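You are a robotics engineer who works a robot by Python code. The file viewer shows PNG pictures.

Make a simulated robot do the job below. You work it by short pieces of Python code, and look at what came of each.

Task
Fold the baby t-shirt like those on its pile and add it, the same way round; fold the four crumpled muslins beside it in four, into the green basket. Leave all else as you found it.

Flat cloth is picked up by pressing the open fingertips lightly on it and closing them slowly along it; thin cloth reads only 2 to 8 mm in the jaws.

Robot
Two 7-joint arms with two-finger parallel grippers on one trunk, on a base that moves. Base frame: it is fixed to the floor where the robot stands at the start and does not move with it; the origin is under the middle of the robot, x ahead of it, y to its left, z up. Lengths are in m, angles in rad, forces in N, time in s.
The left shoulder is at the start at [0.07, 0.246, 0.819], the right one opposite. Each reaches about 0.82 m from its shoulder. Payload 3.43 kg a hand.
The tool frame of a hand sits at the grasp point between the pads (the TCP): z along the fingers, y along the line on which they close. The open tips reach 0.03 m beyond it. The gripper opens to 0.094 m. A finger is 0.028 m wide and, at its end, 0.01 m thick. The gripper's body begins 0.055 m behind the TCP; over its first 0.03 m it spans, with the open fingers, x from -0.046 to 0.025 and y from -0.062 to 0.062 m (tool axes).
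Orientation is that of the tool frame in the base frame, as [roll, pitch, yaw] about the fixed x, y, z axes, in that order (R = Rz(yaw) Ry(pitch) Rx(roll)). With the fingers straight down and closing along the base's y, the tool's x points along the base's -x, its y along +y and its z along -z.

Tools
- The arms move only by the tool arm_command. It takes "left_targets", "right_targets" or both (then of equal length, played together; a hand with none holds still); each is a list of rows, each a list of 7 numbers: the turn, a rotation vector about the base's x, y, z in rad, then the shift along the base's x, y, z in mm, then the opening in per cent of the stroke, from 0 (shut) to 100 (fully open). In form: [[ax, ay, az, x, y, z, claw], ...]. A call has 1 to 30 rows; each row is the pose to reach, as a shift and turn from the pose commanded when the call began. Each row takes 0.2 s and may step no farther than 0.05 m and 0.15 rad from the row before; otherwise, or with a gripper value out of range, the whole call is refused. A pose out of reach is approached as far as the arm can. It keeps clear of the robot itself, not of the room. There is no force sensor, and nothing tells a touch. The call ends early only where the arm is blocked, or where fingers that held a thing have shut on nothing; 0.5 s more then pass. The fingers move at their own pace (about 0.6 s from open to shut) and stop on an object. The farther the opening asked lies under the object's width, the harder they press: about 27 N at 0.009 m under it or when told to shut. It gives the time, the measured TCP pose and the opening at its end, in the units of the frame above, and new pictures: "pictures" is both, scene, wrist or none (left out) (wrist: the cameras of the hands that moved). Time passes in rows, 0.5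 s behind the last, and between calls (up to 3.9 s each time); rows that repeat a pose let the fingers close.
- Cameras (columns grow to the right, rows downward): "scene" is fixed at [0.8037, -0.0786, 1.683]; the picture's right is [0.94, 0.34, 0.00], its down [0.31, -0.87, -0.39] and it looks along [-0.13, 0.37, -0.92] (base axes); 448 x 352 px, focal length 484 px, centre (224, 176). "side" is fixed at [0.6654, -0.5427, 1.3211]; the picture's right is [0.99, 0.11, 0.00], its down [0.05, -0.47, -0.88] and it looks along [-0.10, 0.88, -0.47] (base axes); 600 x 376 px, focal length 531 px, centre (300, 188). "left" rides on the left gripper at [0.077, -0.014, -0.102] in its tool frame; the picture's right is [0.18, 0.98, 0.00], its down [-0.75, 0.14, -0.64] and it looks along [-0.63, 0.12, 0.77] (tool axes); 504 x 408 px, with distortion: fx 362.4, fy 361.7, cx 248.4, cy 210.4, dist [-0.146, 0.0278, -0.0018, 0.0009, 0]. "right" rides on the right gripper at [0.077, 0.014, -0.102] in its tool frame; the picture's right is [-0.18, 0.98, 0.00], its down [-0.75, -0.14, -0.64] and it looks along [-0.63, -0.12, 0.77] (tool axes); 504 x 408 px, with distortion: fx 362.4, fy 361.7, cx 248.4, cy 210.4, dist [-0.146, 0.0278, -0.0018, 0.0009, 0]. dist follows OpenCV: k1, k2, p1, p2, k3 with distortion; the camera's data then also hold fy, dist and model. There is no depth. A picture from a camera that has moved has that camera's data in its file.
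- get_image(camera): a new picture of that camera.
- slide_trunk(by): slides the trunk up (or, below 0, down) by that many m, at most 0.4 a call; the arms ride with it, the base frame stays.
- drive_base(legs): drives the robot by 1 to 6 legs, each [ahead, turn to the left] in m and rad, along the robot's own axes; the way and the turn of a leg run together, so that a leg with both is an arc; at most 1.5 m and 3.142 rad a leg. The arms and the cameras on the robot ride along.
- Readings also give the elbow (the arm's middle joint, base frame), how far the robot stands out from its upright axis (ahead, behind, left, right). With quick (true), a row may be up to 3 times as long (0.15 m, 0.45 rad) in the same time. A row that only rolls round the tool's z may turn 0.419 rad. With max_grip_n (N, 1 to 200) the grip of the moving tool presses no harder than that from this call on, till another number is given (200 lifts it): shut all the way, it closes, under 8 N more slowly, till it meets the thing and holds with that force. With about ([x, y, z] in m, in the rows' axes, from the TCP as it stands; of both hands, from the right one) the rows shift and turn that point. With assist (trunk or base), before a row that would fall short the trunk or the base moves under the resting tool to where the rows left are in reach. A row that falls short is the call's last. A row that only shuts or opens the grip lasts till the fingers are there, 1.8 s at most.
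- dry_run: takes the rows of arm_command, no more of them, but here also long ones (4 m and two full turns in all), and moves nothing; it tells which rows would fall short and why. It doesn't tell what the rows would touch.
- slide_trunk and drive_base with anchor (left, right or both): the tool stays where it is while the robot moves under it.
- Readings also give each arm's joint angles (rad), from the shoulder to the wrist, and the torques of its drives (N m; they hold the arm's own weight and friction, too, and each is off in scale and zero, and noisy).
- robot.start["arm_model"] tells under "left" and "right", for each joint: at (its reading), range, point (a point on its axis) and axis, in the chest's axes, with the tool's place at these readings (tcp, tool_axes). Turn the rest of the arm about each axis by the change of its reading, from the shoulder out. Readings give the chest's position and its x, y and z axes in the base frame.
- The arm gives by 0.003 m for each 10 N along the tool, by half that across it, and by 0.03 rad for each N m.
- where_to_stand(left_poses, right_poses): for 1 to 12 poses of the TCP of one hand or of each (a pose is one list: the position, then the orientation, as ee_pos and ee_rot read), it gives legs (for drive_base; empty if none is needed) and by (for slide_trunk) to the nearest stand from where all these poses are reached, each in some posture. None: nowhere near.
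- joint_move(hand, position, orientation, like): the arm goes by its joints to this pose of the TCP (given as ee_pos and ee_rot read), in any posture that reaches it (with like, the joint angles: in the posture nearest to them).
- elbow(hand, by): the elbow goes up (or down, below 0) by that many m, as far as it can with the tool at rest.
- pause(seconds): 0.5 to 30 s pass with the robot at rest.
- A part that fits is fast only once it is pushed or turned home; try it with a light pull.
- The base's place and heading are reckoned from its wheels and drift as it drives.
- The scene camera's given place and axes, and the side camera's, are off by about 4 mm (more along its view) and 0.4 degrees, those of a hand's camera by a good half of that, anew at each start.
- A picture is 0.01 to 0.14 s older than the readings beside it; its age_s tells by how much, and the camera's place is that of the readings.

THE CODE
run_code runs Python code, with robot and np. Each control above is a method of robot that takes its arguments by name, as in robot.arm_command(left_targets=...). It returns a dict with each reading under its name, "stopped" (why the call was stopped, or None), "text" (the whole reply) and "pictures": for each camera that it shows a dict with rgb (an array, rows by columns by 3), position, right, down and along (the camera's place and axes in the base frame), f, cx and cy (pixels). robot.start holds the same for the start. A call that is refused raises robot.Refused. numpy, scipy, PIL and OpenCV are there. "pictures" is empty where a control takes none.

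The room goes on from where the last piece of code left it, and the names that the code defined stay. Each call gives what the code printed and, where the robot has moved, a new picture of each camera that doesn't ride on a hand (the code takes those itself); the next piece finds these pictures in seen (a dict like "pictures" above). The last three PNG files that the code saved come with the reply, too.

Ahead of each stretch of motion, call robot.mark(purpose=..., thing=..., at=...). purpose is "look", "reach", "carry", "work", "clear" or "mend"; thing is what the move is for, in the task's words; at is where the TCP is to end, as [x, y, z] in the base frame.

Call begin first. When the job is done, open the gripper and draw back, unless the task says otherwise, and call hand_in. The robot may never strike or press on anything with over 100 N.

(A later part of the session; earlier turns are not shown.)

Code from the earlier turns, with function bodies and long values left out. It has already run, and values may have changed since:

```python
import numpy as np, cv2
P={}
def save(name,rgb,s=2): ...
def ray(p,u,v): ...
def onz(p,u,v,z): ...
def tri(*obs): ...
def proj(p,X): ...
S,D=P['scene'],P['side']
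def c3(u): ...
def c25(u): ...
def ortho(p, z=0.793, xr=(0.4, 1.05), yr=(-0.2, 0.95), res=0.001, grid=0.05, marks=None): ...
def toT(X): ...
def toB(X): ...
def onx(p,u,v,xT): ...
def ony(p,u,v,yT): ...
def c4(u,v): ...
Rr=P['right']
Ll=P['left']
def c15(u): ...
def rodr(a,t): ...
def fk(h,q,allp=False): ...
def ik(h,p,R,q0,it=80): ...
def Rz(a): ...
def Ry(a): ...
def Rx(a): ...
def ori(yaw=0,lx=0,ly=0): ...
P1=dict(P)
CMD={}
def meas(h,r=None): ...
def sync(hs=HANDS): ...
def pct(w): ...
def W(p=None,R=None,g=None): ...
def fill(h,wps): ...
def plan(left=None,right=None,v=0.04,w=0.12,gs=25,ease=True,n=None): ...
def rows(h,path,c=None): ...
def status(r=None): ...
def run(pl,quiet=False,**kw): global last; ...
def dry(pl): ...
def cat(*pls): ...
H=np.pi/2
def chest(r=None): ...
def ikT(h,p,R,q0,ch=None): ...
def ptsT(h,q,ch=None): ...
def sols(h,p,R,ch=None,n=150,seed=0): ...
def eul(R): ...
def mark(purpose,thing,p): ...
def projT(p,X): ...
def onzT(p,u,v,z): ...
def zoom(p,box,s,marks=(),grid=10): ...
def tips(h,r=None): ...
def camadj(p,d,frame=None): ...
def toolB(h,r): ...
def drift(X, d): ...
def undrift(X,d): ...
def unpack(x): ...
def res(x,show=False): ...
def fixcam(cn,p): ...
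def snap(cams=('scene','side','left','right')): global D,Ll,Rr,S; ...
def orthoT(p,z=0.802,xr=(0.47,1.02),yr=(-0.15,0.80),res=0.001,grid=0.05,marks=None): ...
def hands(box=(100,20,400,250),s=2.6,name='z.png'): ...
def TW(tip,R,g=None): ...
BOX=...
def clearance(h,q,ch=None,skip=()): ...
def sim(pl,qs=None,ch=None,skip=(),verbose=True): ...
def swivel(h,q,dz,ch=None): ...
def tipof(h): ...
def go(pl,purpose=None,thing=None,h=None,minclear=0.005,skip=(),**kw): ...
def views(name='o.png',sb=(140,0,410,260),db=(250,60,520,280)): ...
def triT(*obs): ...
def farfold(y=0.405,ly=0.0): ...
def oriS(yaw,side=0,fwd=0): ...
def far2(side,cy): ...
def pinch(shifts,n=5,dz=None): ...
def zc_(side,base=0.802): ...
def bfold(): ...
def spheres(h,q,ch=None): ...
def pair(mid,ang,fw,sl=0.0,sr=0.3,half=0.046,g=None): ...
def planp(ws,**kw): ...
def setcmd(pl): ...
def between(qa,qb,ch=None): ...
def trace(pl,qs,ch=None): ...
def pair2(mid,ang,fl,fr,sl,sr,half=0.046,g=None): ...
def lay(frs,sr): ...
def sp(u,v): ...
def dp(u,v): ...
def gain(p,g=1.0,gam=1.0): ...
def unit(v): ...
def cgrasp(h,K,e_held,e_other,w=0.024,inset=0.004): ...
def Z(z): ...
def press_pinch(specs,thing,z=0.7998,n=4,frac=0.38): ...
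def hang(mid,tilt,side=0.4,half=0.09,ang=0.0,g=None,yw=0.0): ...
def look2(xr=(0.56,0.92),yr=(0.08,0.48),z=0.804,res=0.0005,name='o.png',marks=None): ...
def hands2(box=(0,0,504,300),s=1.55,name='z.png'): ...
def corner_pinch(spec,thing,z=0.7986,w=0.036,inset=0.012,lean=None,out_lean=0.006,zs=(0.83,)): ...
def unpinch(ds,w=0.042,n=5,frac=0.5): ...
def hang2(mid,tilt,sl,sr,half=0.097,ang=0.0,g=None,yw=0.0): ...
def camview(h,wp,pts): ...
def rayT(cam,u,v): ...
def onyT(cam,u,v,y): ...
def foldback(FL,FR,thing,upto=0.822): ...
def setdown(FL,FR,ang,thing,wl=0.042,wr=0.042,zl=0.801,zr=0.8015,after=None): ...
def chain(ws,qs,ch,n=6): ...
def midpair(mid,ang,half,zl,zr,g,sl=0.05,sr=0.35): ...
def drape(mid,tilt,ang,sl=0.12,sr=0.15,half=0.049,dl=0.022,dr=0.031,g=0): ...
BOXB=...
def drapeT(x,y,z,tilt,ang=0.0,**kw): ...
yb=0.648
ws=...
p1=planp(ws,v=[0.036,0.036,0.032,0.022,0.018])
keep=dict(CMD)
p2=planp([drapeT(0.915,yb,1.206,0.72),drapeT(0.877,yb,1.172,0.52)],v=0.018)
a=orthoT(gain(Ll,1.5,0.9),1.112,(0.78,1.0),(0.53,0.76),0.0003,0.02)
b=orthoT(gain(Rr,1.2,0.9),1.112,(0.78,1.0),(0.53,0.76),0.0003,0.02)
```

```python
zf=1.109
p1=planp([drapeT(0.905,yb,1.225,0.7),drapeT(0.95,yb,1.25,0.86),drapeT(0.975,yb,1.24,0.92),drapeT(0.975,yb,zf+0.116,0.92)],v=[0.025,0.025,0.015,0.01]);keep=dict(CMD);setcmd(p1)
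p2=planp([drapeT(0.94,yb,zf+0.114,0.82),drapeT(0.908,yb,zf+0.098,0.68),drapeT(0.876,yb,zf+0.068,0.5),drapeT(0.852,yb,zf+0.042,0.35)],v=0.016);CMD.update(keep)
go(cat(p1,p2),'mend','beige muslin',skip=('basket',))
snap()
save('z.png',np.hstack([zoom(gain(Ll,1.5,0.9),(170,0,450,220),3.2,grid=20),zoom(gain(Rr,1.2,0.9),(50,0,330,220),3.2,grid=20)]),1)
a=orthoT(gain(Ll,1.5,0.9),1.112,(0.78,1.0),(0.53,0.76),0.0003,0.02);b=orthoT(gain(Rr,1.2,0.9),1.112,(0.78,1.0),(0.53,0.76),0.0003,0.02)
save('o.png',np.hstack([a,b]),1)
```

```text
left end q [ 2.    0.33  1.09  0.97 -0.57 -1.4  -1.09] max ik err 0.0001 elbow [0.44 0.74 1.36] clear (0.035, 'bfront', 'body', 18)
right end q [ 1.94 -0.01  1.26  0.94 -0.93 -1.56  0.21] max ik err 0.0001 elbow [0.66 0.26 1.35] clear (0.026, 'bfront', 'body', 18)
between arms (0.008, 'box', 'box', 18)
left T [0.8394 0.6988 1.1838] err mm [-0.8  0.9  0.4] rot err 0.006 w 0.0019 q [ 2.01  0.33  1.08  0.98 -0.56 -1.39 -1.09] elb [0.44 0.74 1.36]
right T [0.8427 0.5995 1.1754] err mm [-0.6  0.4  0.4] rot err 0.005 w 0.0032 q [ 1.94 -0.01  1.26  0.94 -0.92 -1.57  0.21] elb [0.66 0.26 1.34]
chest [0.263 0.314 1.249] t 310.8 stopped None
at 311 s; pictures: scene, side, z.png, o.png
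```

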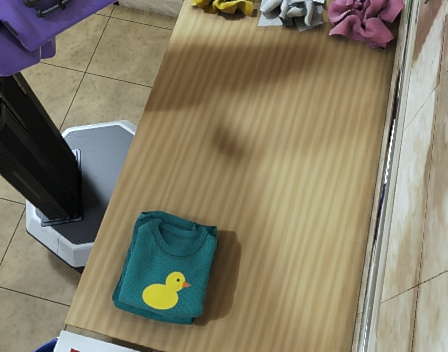

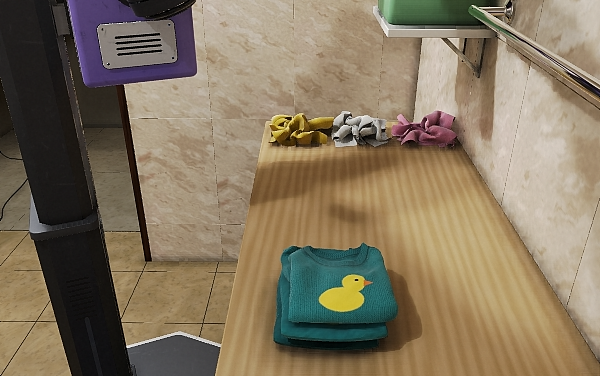

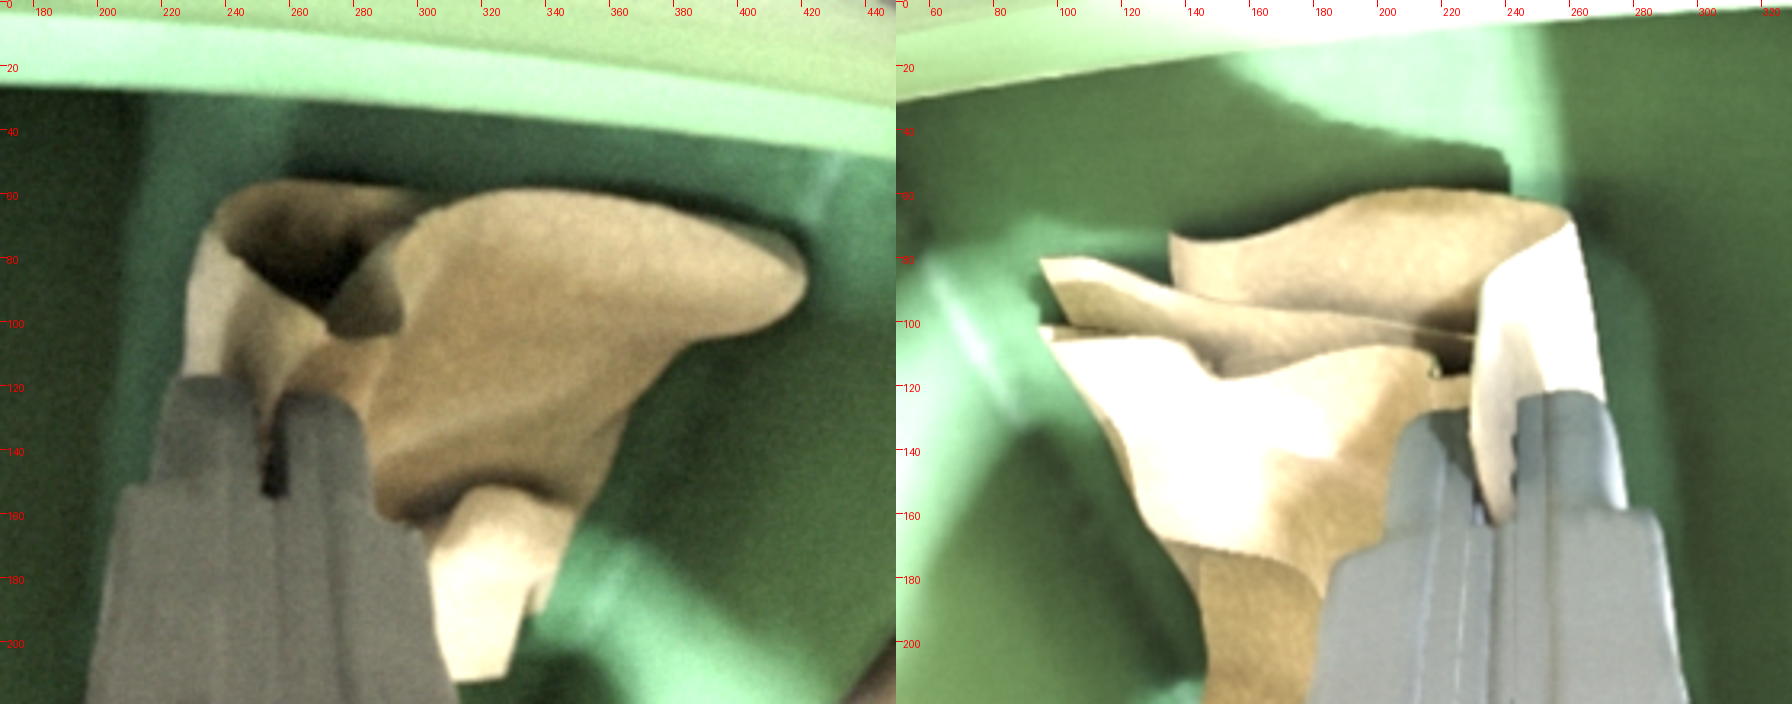

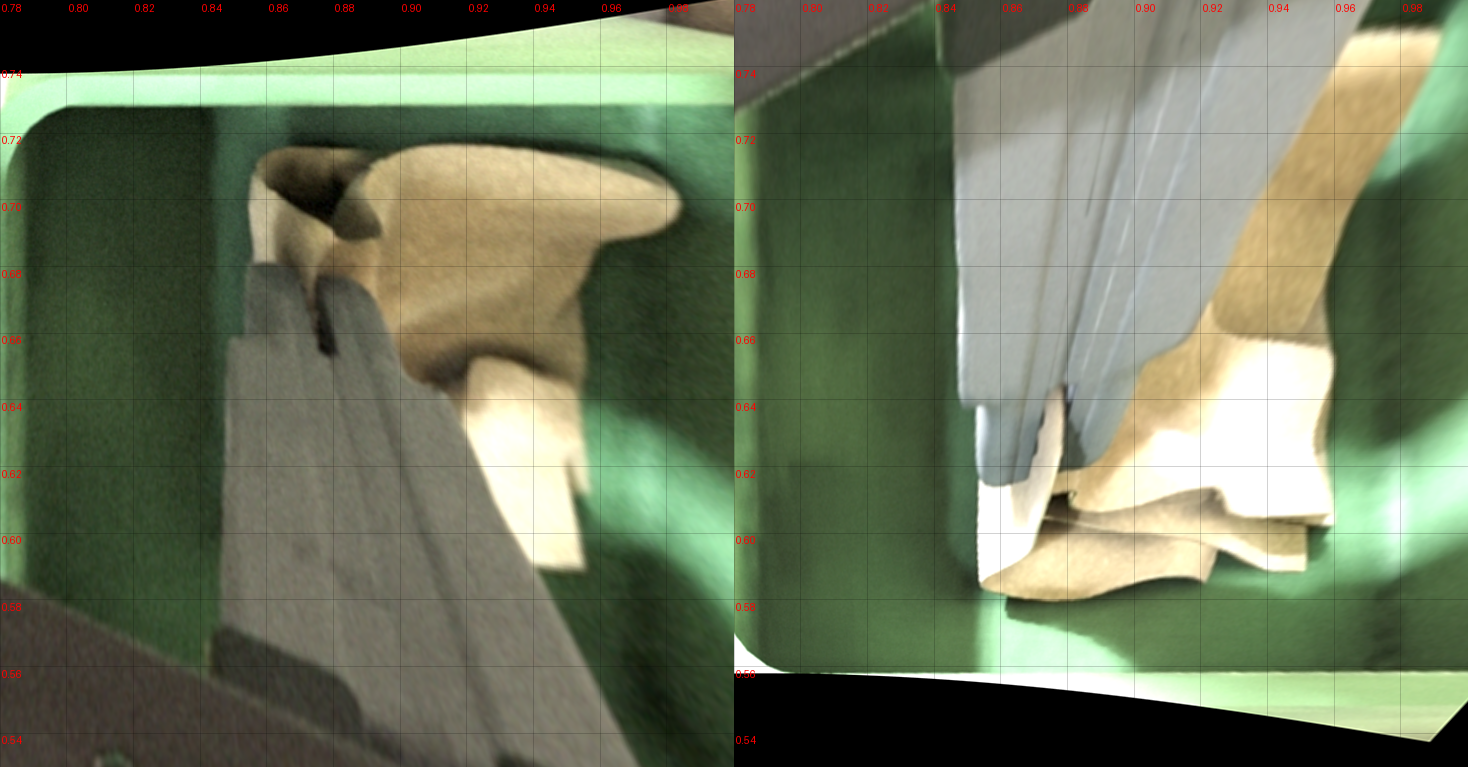

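```python
p1=planp([drapeT(0.84,yb,zf+0.026,0.28),drapeT(0.83,yb,zf+0.012,0.22)],v=0.012,ease=False);keep=dict(CMD);setcmd(p1)
p2=planp([drapeT(0.83,yb,zf+0.012,0.22,g=15)],n=2,ease=False);setcmd(p2)
p3=planp([drapeT(0.818,yb,zf+0.026,0.2,g=15),drapeT(0.814,yb,zf+0.05,0.2,g=15),drapeT(0.82,yb,zf+0.125,0.4,g=15,half=0.055)],v=[0.01,0.016,0.03],ease=False);CMD.update(keep)
go(cat(p1,p2),'carry','beige muslin',skip=('basket',))
go(p3,'clear','beige muslin',skip=('basket',))
snap()
save('z.png',np.hstack([zoom(gain(Ll,1.5,0.9),(120,0,440,240),2.8,grid=20),zoom(gain(Rr,1.2,0.9),(50,0,370,240),2.8,grid=20)]),1)
a=orthoT(gain(Ll,1.5,0.9),1.114,(0.78,1.0),(0.53,0.76),0.0003,0.02);b=orthoT(gain(Rr,1.2,0.9),1.114,(0.78,1.0),(0.53,0.76),0.0003,0.02)
save('o.png',np.hstack([a,b]),1)
```

```text
left end q [ 1.98  0.31  1.05  0.96 -0.5  -1.51 -1.05] max ik err 0.0 elbow [0.45 0.73 1.35] clear (0.028, 'bfront', 'body', 2)
right end q [ 1.89  0.    1.28  0.95 -0.85 -1.59  0.21] max ik err 0.0002 elbow [0.67 0.25 1.33] clear (0.021, 'bfront', 'body', 1)
between arms (0.008, 'box', 'box', 4)
left T [0.8222 0.6985 1.1544] err mm [-0.3  0.5 -0.2] rot err 0.004 w 0.0138 q [ 1.98  0.31  1.04  0.96 -0.48 -1.5  -1.05] elb [0.45 0.73 1.35]
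right T [0.824  0.5999 1.1464] err mm [-0.4  0.7  0.5] rot err 0.003 w 0.0141 q [ 1.89 -0.    1.26  0.94 -0.84 -1.58  0.21] elb [0.67 0.26 1.33]
chest [0.263 0.314 1.249] t 312.8 stopped None
left end q [ 2.18  0.43  1.09  1.1  -0.51 -1.48 -1.03] max ik err 0.0001 elbow [0.4  0.75 1.39] clear (0.037, 'bfront', 'body', 0)
right end q [ 2.11  0.01  1.29  1.02 -0.82 -1.69  0.3 ] max ik err 0.0001 elbow [0.65 0.24 1.39] clear (0.031, 'bfront', 'body', 0)
between arms (0.008, 'box', 'box', 2)
left T [0.8057 0.7054 1.2658] err mm [-0.9  1.4  0.1] rot err 0.003 w 0.0138 q [ 2.17  0.44  1.11  1.11 -0.52 -1.48 -1.02] elb [0.4  0.75 1.39]
right T [0.809  0.5941 1.2574] err mm [-1.   1.  -0.1] rot err 0.003 w 0.0141 q [ 2.11  0.    1.29  1.02 -0.82 -1.68  0.3 ] elb [0.65 0.24 1.39]
chest [0.263 0.315 1.249] t 314.5 stopped None
at 315 s; pictures: scene, side, z.png, o.png
```

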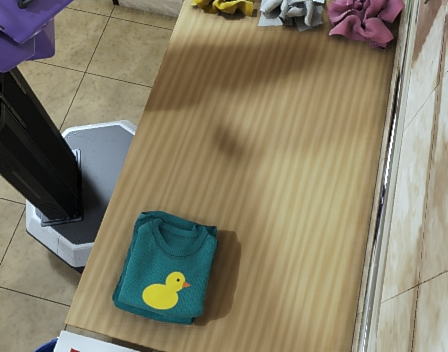

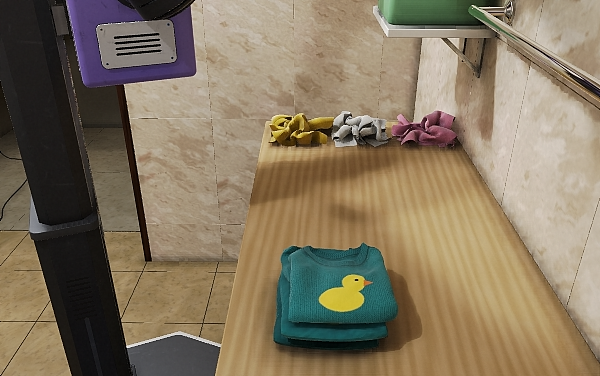

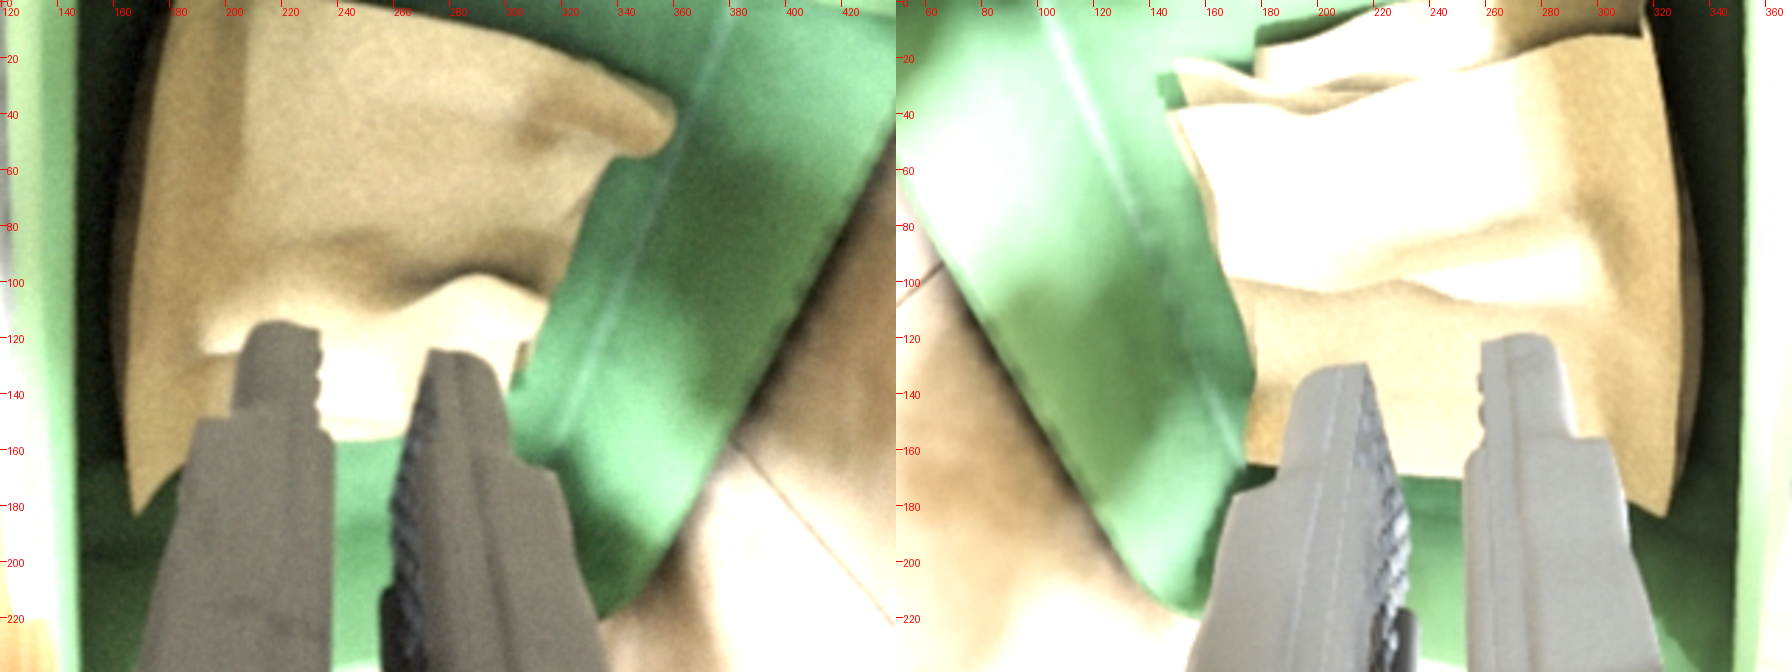

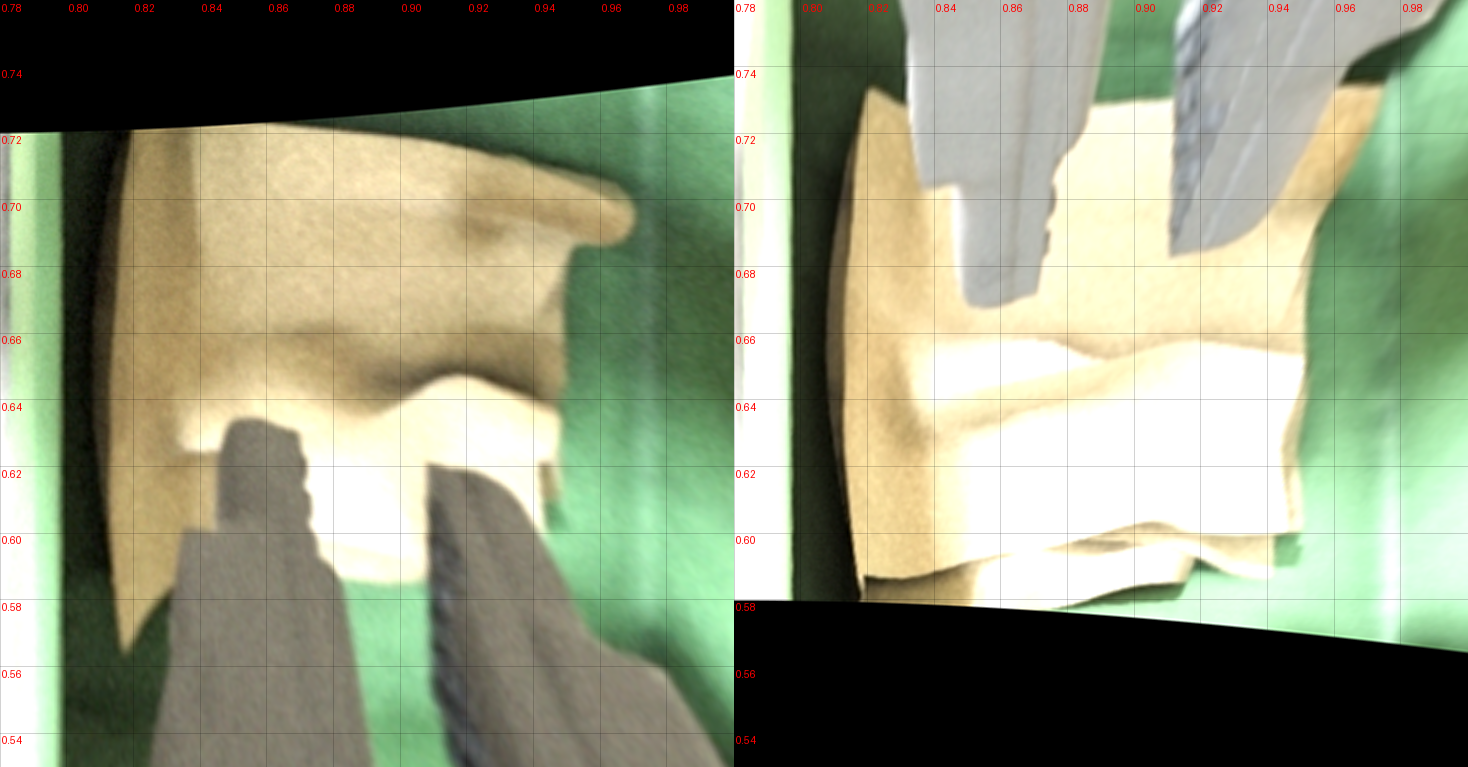

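```python
print('apex open end',triT((Ll,168,184),(Rr,315,13)))
print('top corner',triT((Ll,303,154),(Rr,147,39)))
print('wrinkle end',triT((Ll,315,107),(Rr,167,98)))
print('spine tip',triT((Ll,360,43),(Rr,174,165)))
for z in (1.125,1.135,1.145): print(z,onzT(Rr,323,183,z).round(3))
```

```text
apex open end (array([0.8137, 0.5807, 1.1312]), [0.0011, 0.0011])
top corner (array([0.9392, 0.5949, 1.1273]), [0.0015, 0.0015])
wrinkle end (array([0.9386, 0.6444, 1.1261]), [0.0016, 0.0016])
spine tip (array([0.949 , 0.7076, 1.1386]), [0.0019, 0.0019])
1.125 [0.818 0.72  1.125]
1.135 [0.815 0.71  1.135]
1.145 [0.812 0.699 1.145]
at 315 s; pictures: none, as the robot has not moved
```

```python
pl=planp([hang2((0.73,0.648,1.255),0.35,0.14,0.17,0.065,g=25),hang2((0.635,0.64,1.235),0.15,0.1,0.2,0.085,g=40)],v=0.036)
go(pl,'clear','beige muslin',skip=('basket',))
mark('reach','yellow muslin',CMD['left'][0]-Z(0.17))
last=robot.slide_trunk(by=-0.17);sync();status()
snap();HP=dict(P)
a=orthoT(gain(Ll,1.2,1.0),0.82,(0.48,0.84),(0.56,0.80),0.0004,0.02);b=orthoT(gain(Rr,1.0,1.2),0.82,(0.48,0.84),(0.56,0.80),0.0004,0.02)
save('o.png',np.vstack([a,b]),1);hands2()
```

```text
left end q [ 2.49  0.85  0.97  1.68 -0.38 -1.8  -0.75] max ik err 0.0 elbow [0.28 0.81 1.41] clear (0.141, 'bleft', 'body', 0)
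right end q [ 2.3   0.21  1.39  1.61 -0.55 -1.64  0.67] max ik err 0.0 elbow [0.64 0.18 1.44] clear (0.134, 'bfront', 'body', 0)
between arms (0.028, 'box', 'box', 0)
left T [0.6295 0.7287 1.2646] err mm [-1.   0.7  0.1] rot err 0.005 w 0.0378 q [ 2.48  0.86  0.98  1.68 -0.38 -1.8  -0.75] elb [0.27 0.81 1.4 ]
right T [0.6294 0.5498 1.2644] err mm [-1.2  0.7  0.3] rot err 0.006 w 0.0371 q [ 2.29  0.21  1.4   1.61 -0.56 -1.65  0.69] elb [0.64 0.18 1.44]
chest [0.263 0.315 1.248] t 316.3 stopped None
left T [0.6299 0.7293 1.0952] err mm [0. 0. 0.] rot err 0.0 w 0.0378 q [ 2.48  0.86  0.98  1.68 -0.38 -1.81 -0.75] elb [0.27 0.81 1.23]
right T [0.6295 0.5503 1.0945] err mm [0. 0. 0.] rot err 0.0 w 0.0371 q [ 2.29  0.2   1.4   1.61 -0.56 -1.66  0.69] elb [0.64 0.18 1.27]
chest [0.263 0.315 1.079] t 319.1 stopped None
at 319 s; pictures: scene, side, o.png, z.png
```

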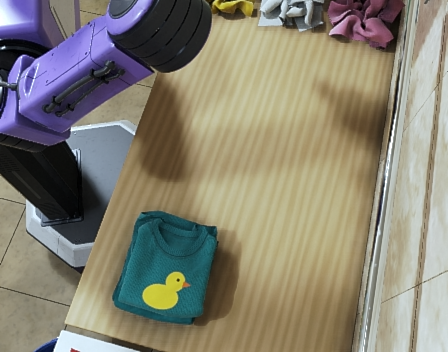

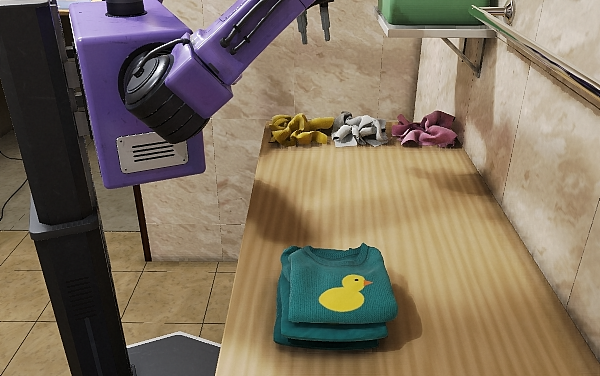

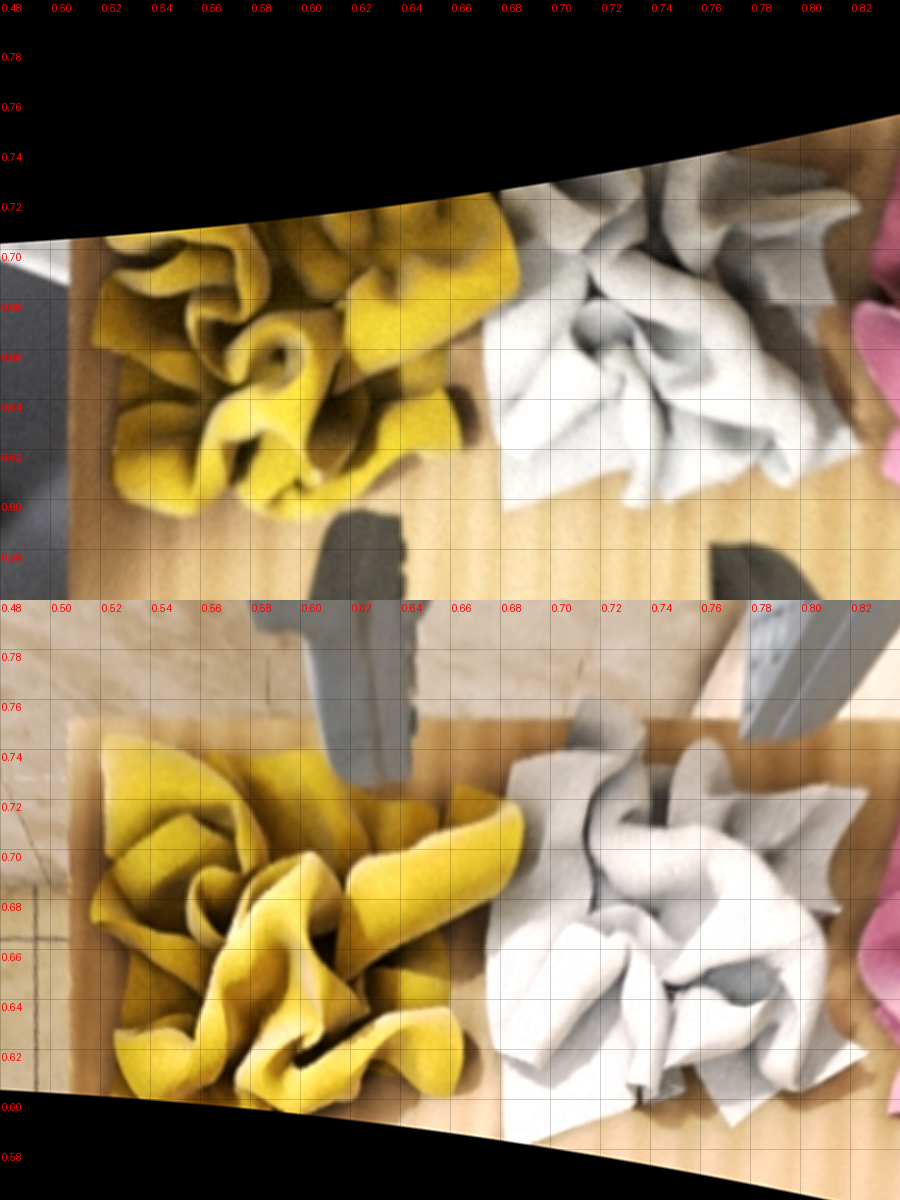

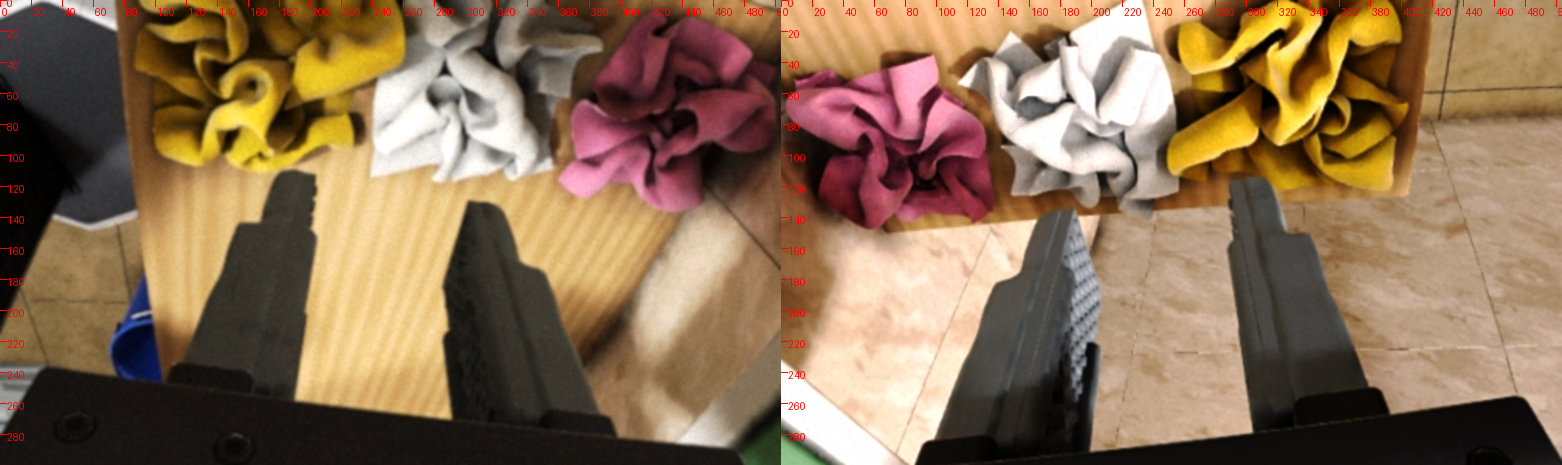

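```python
def avg(cn,n=4):
    ims=[np.asarray(robot.get_image(camera=cn)['pictures'][cn]['rgb']).astype(float) for _ in range(n)]
    q=dict(P[cn]);q['rgb']=np.mean(ims,0);return q
save('o.png',zoom(gain(Rr,1.1,0.85),(240,0,420,135),9,grid=10),1)
save('p.png',zoom(gain(Ll,1.3,0.85),(80,0,270,120),8.5,grid=10),1)
save('z.png',np.hstack([orthoT(gain(P1['left'],1.2,0.9),0.815,(0.49,0.72),(0.57,0.79),0.0003,0.02),cv2.resize(zoom(gain(D,1.4,0.9),(262,105,342,155),10,grid=10),(1172,733))[:733]][:2] if False else [orthoT(gain(P1['left'],1.2,0.9),0.815,(0.49,0.72),(0.57,0.79),0.0003,0.02)[:700],zoom(gain(D,1.4,0.9),(262,95,342,165),10,grid=10)]),1)
```

```text
at 319 s; pictures: o.png, p.png, z.png
```

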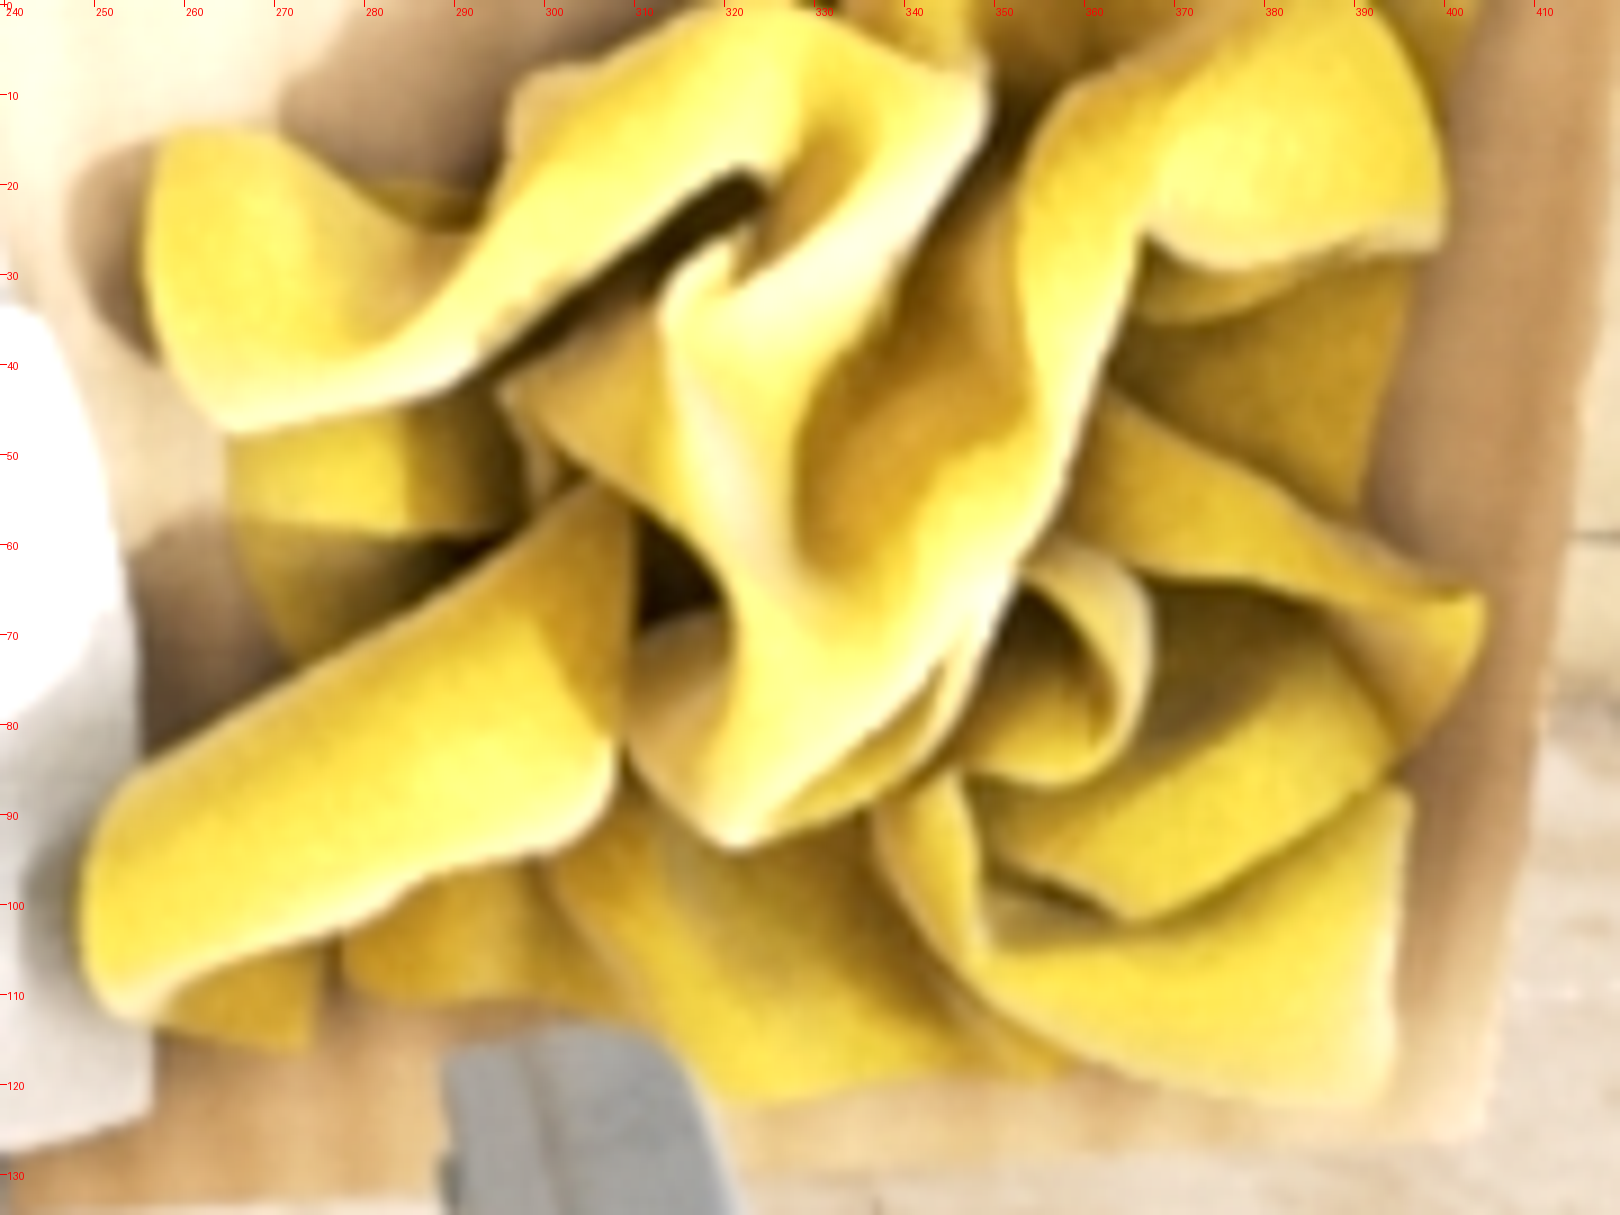

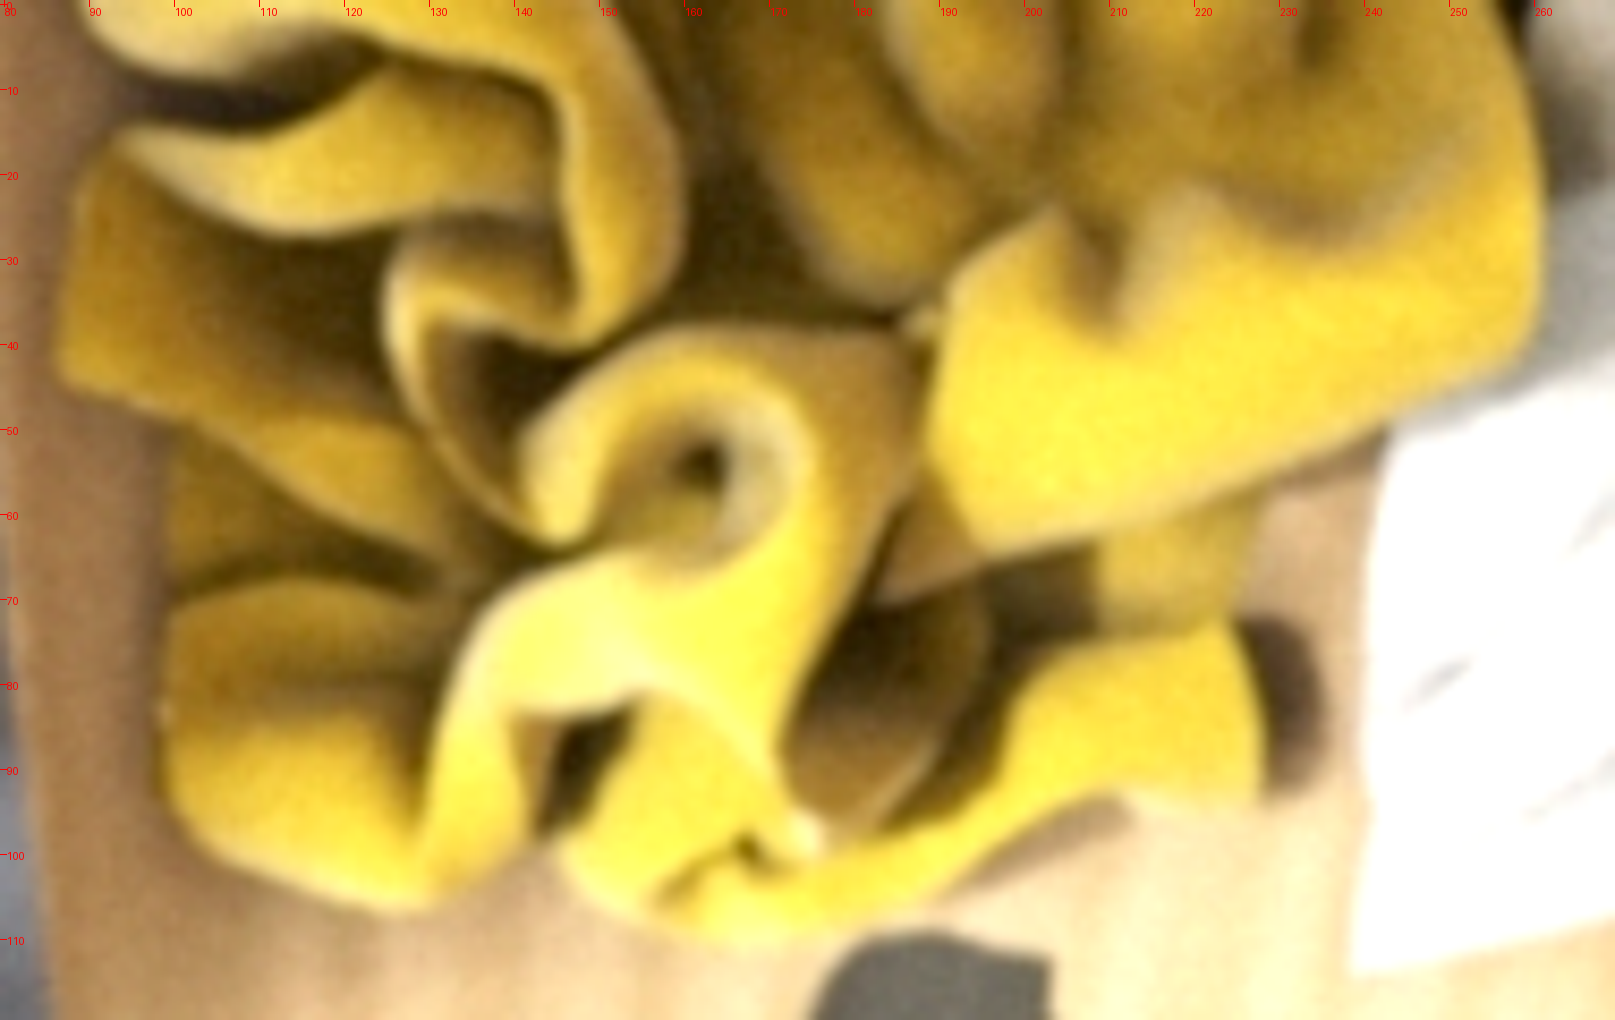

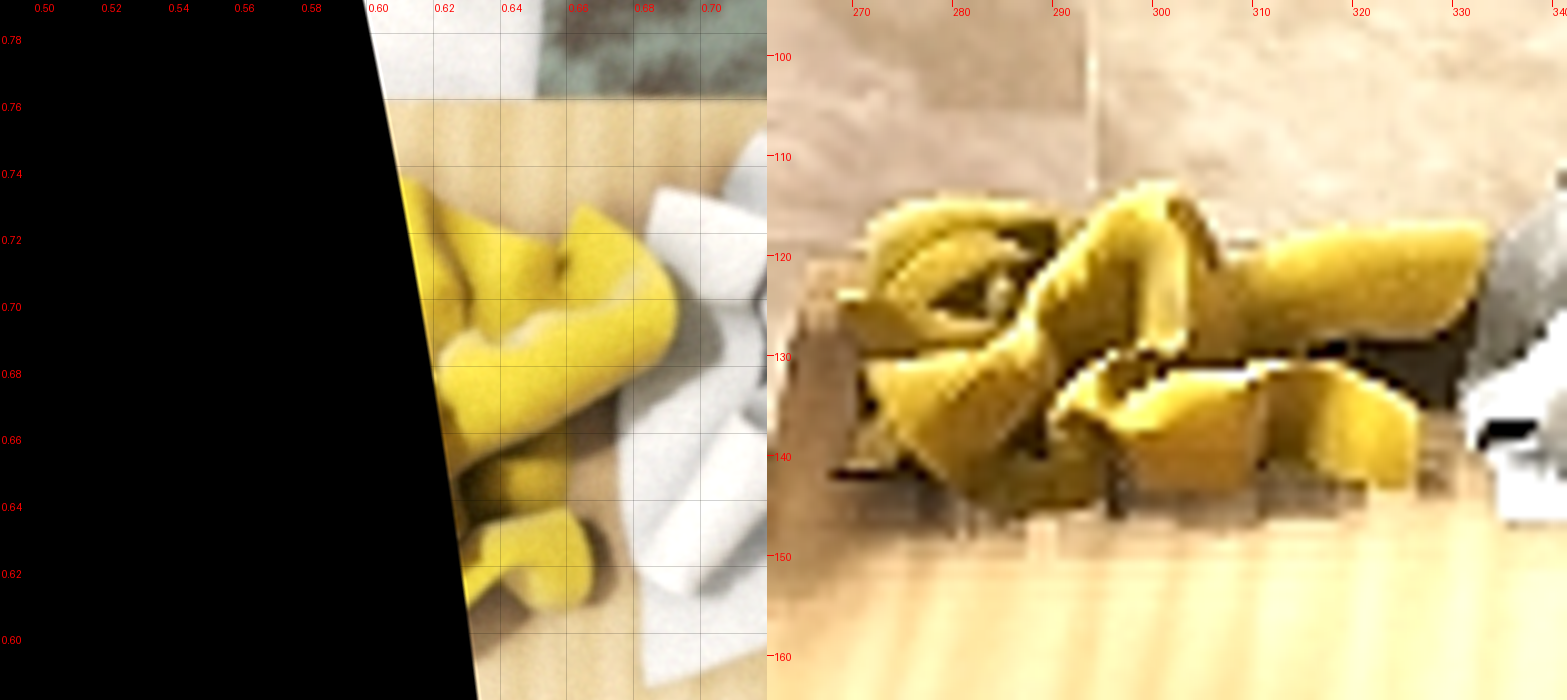

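```python
print(triT((Rr,249,100),(Ll,260,28),(D,333,119)))
print('inner top',triT((Rr,305,90),(Ll,191,33)))
print('inner front',triT((Rr,305,54),(Ll,183,70)))
for uvr,uvl in (((270,77),(243,50)),((280,71),(228,55)),((290,65),(212,60))):
    print('front edge',triT((Rr,*uvr),(Ll,*uvl)))
print('notch',triT((Rr,284,98),(Ll,211,38)))
for y in (0.67,0.68,0.69,0.70): print(y,onyT(D,325,117.5,y).round(3),onyT(D,325,128,y).round(3))
```

```text
(array([0.685 , 0.6979, 0.8286]), [0.0031, 0.0021, 0.0026])
inner top (array([0.6196, 0.6866, 0.8296]), [0.0017, 0.0017])
inner front (array([0.6158, 0.6458, 0.826 ]), [0.0025, 0.0025])
front edge (array([0.6655, 0.6728, 0.821 ]), [0.007, 0.007])
front edge (array([0.6523, 0.6657, 0.8218]), [0.0057, 0.0057])
front edge (array([0.6386, 0.6588, 0.8229]), [0.0035, 0.0035])
notch (array([0.6403, 0.6875, 0.8399]), [0.0037, 0.0037])
0.67 [0.664 0.67  0.846] [0.664 0.67  0.818]
0.68 [0.664 0.68  0.842] [0.665 0.68  0.814]
0.69 [0.664 0.69  0.838] [0.665 0.69  0.81 ]
0.7 [0.665 0.7   0.835] [0.665 0.7   0.806]
at 319 s; pictures: none, as the robot has not moved
```

```python
c0=chest()[0]*[1,1,0];psi=0.415
def turned(p,psi): return c0+Rz(psi)@(np.array(p)-c0)
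restR=TW(turned((0.66,0.06,1.0),psi),Rz(psi)@ori(H+0.2,0.2,0.25),40)
g=np.array([0.645,0.679,0]);Rg=ori(-2.62);gw=0.05/0.00094
pl=plan(left=[TW((0.638,0.70,0.96),ori(-2.15,0.06,-0.04),gw),TW(g+Z(0.87),Rg,gw),TW(g+Z(0.808),Rg,gw)],
        right=[TW((0.68,0.41,1.04),ori(H+0.25,0.15,0.22),40),TW(turned((0.665,0.10,1.005),psi),Rz(psi)@ori(H+0.15,0.2,0.25),40),restR],v=[0.042,0.042,0.025])
keep=dict(CMD);setcmd(pl);p2=plan(left=[W(g=0)],right=[W()],n=3,ease=False);CMD.update(keep)
go(cat(pl,p2),'reach','yellow muslin',h='left',skip=('heaps',))
snap();save('z.png',gain(Ll,1.2,1)['rgb'],2)
```

```text
left end q [ 1.88  0.75  1.06  1.8  -0.99 -1.46 -1.64] max ik err 0.0 elbow [0.36 0.82 1.13] clear (0.067, 'shelf', 'cam', 8)
right end q [ 2.12  1.46  1.44  2.28 -0.64 -1.85 -0.33] max ik err 0.0001 elbow [ 0.59 -0.12  1.11] clear (0.075, 'basket', 'body', 2)
between arms (0.107, 'box', 'box', 0)
left T [0.6452 0.6787 0.8376] err mm [ 0.2 -0.3 -0.4] rot err 0.006 w 0.0074 q [ 1.88  0.74  1.05  1.8  -0.98 -1.46 -1.65] elb [0.36 0.82 1.14]
right T [0.7264 0.2324 1.028 ] err mm [-0.  -0.2 -0.5] rot err 0.006 w 0.0371 q [ 2.15  1.46  1.41  2.27 -0.64 -1.85 -0.33] elb [ 0.59 -0.12  1.11]
chest [0.263 0.314 1.079] t 328.2 stopped None
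at 328 s; pictures: scene, side, z.png
```

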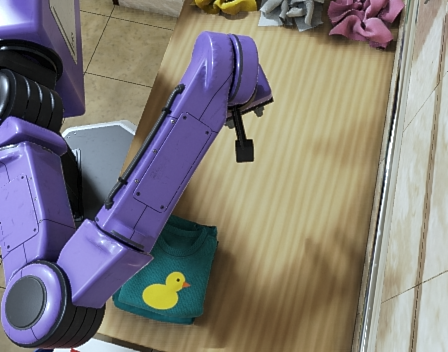

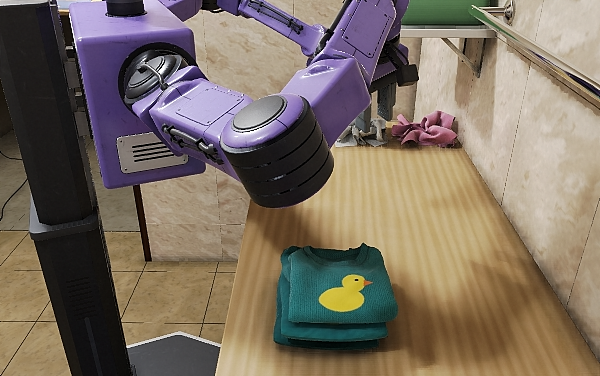

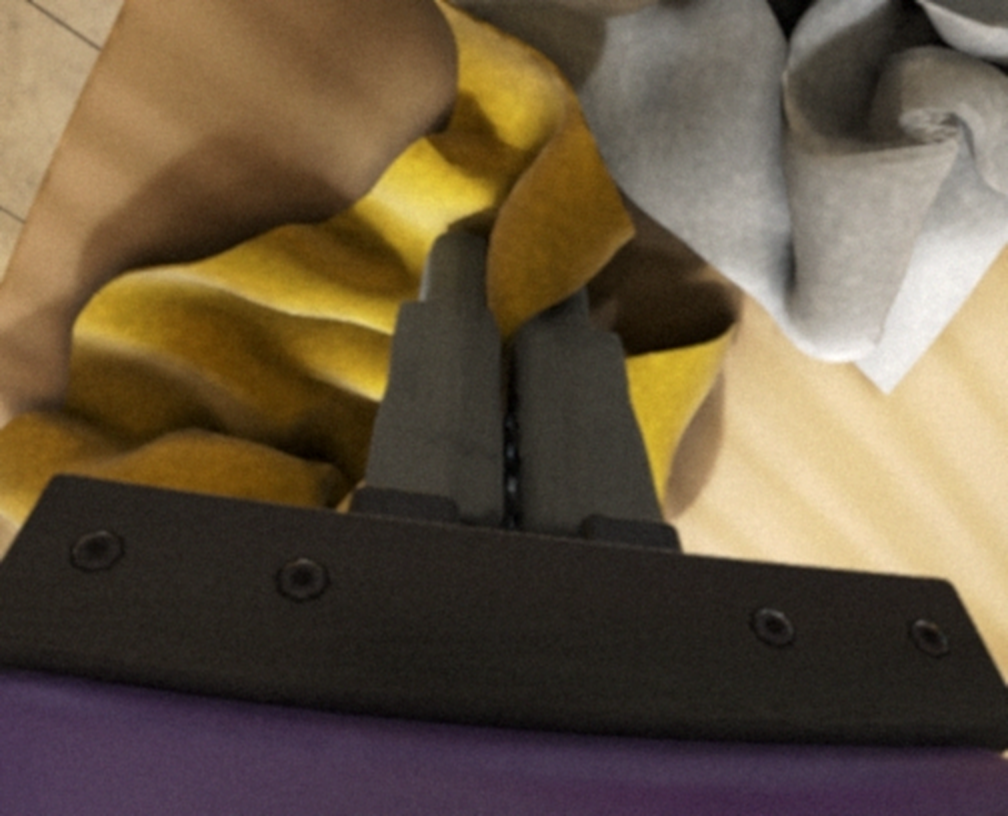

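```python
pl=plan(left=[TW((0.638,0.672,0.90),ori(-2.62,0.04,0),0),TW((0.618,0.625,1.03),ori(-2.62,0.2,0.05),0),TW((0.605,0.52,1.115),ori(-2.62,0.35,0.12),0)],v=0.036)
go(pl,'carry','yellow muslin',skip=('heaps',))
mark('carry','yellow muslin',turned(CMD['left'][0],-0.415))
last=robot.drive_base(legs=[[0,-0.4]]);print(last['stopped']);sync();status()
c,Rc=chest();print('heading',np.arctan2(Rc[1,0],Rc[0,0]),tipof('left'),tipof('right'))
snap();views('o.png',db=(230,20,500,240));hands2()
```

```text
left end q [ 2.58  0.56  1.34  1.98 -0.48 -1.75 -1.16] max ik err 0.0 elbow [0.31 0.74 1.3 ] clear (0.065, 'shelf', 'cam', 3)
left T [0.5952 0.5158 1.1423] err mm [ 0.5 -0.6 -0.7] rot err 0.007 w 0.0061 q [ 2.58  0.56  1.33  1.98 -0.48 -1.75 -1.17] elb [0.31 0.74 1.3 ]
right T [0.7267 0.2327 1.0279] err mm [ 0.2  0.1 -0.6] rot err 0.006 w 0.0371 q [ 2.15  1.46  1.41  2.27 -0.64 -1.85 -0.33] elb [ 0.59 -0.12  1.11]
chest [0.263 0.315 1.079] t 331.2 stopped None
None
left T [0.6465 0.3726 1.1425] err mm [0. 0. 0.] rot err 0.0 w 0.0061 q [ 2.58  0.56  1.33  1.98 -0.48 -1.75 -1.17] elb [0.47 0.69 1.3 ]
right T [0.6594 0.0594 1.0284] err mm [0. 0. 0.] rot err 0.0 w 0.0371 q [ 2.15  1.46  1.41  2.27 -0.64 -1.86 -0.33] elb [ 0.4  -0.21  1.11]
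chest [0.263 0.314 1.079] t 333.2 stopped None
heading 0.020728369322598406 [0.65721314 0.37188368 1.11447399] [0.66503993 0.06690793 0.99989648]
at 333 s; pictures: scene, side, o.png, z.png
```

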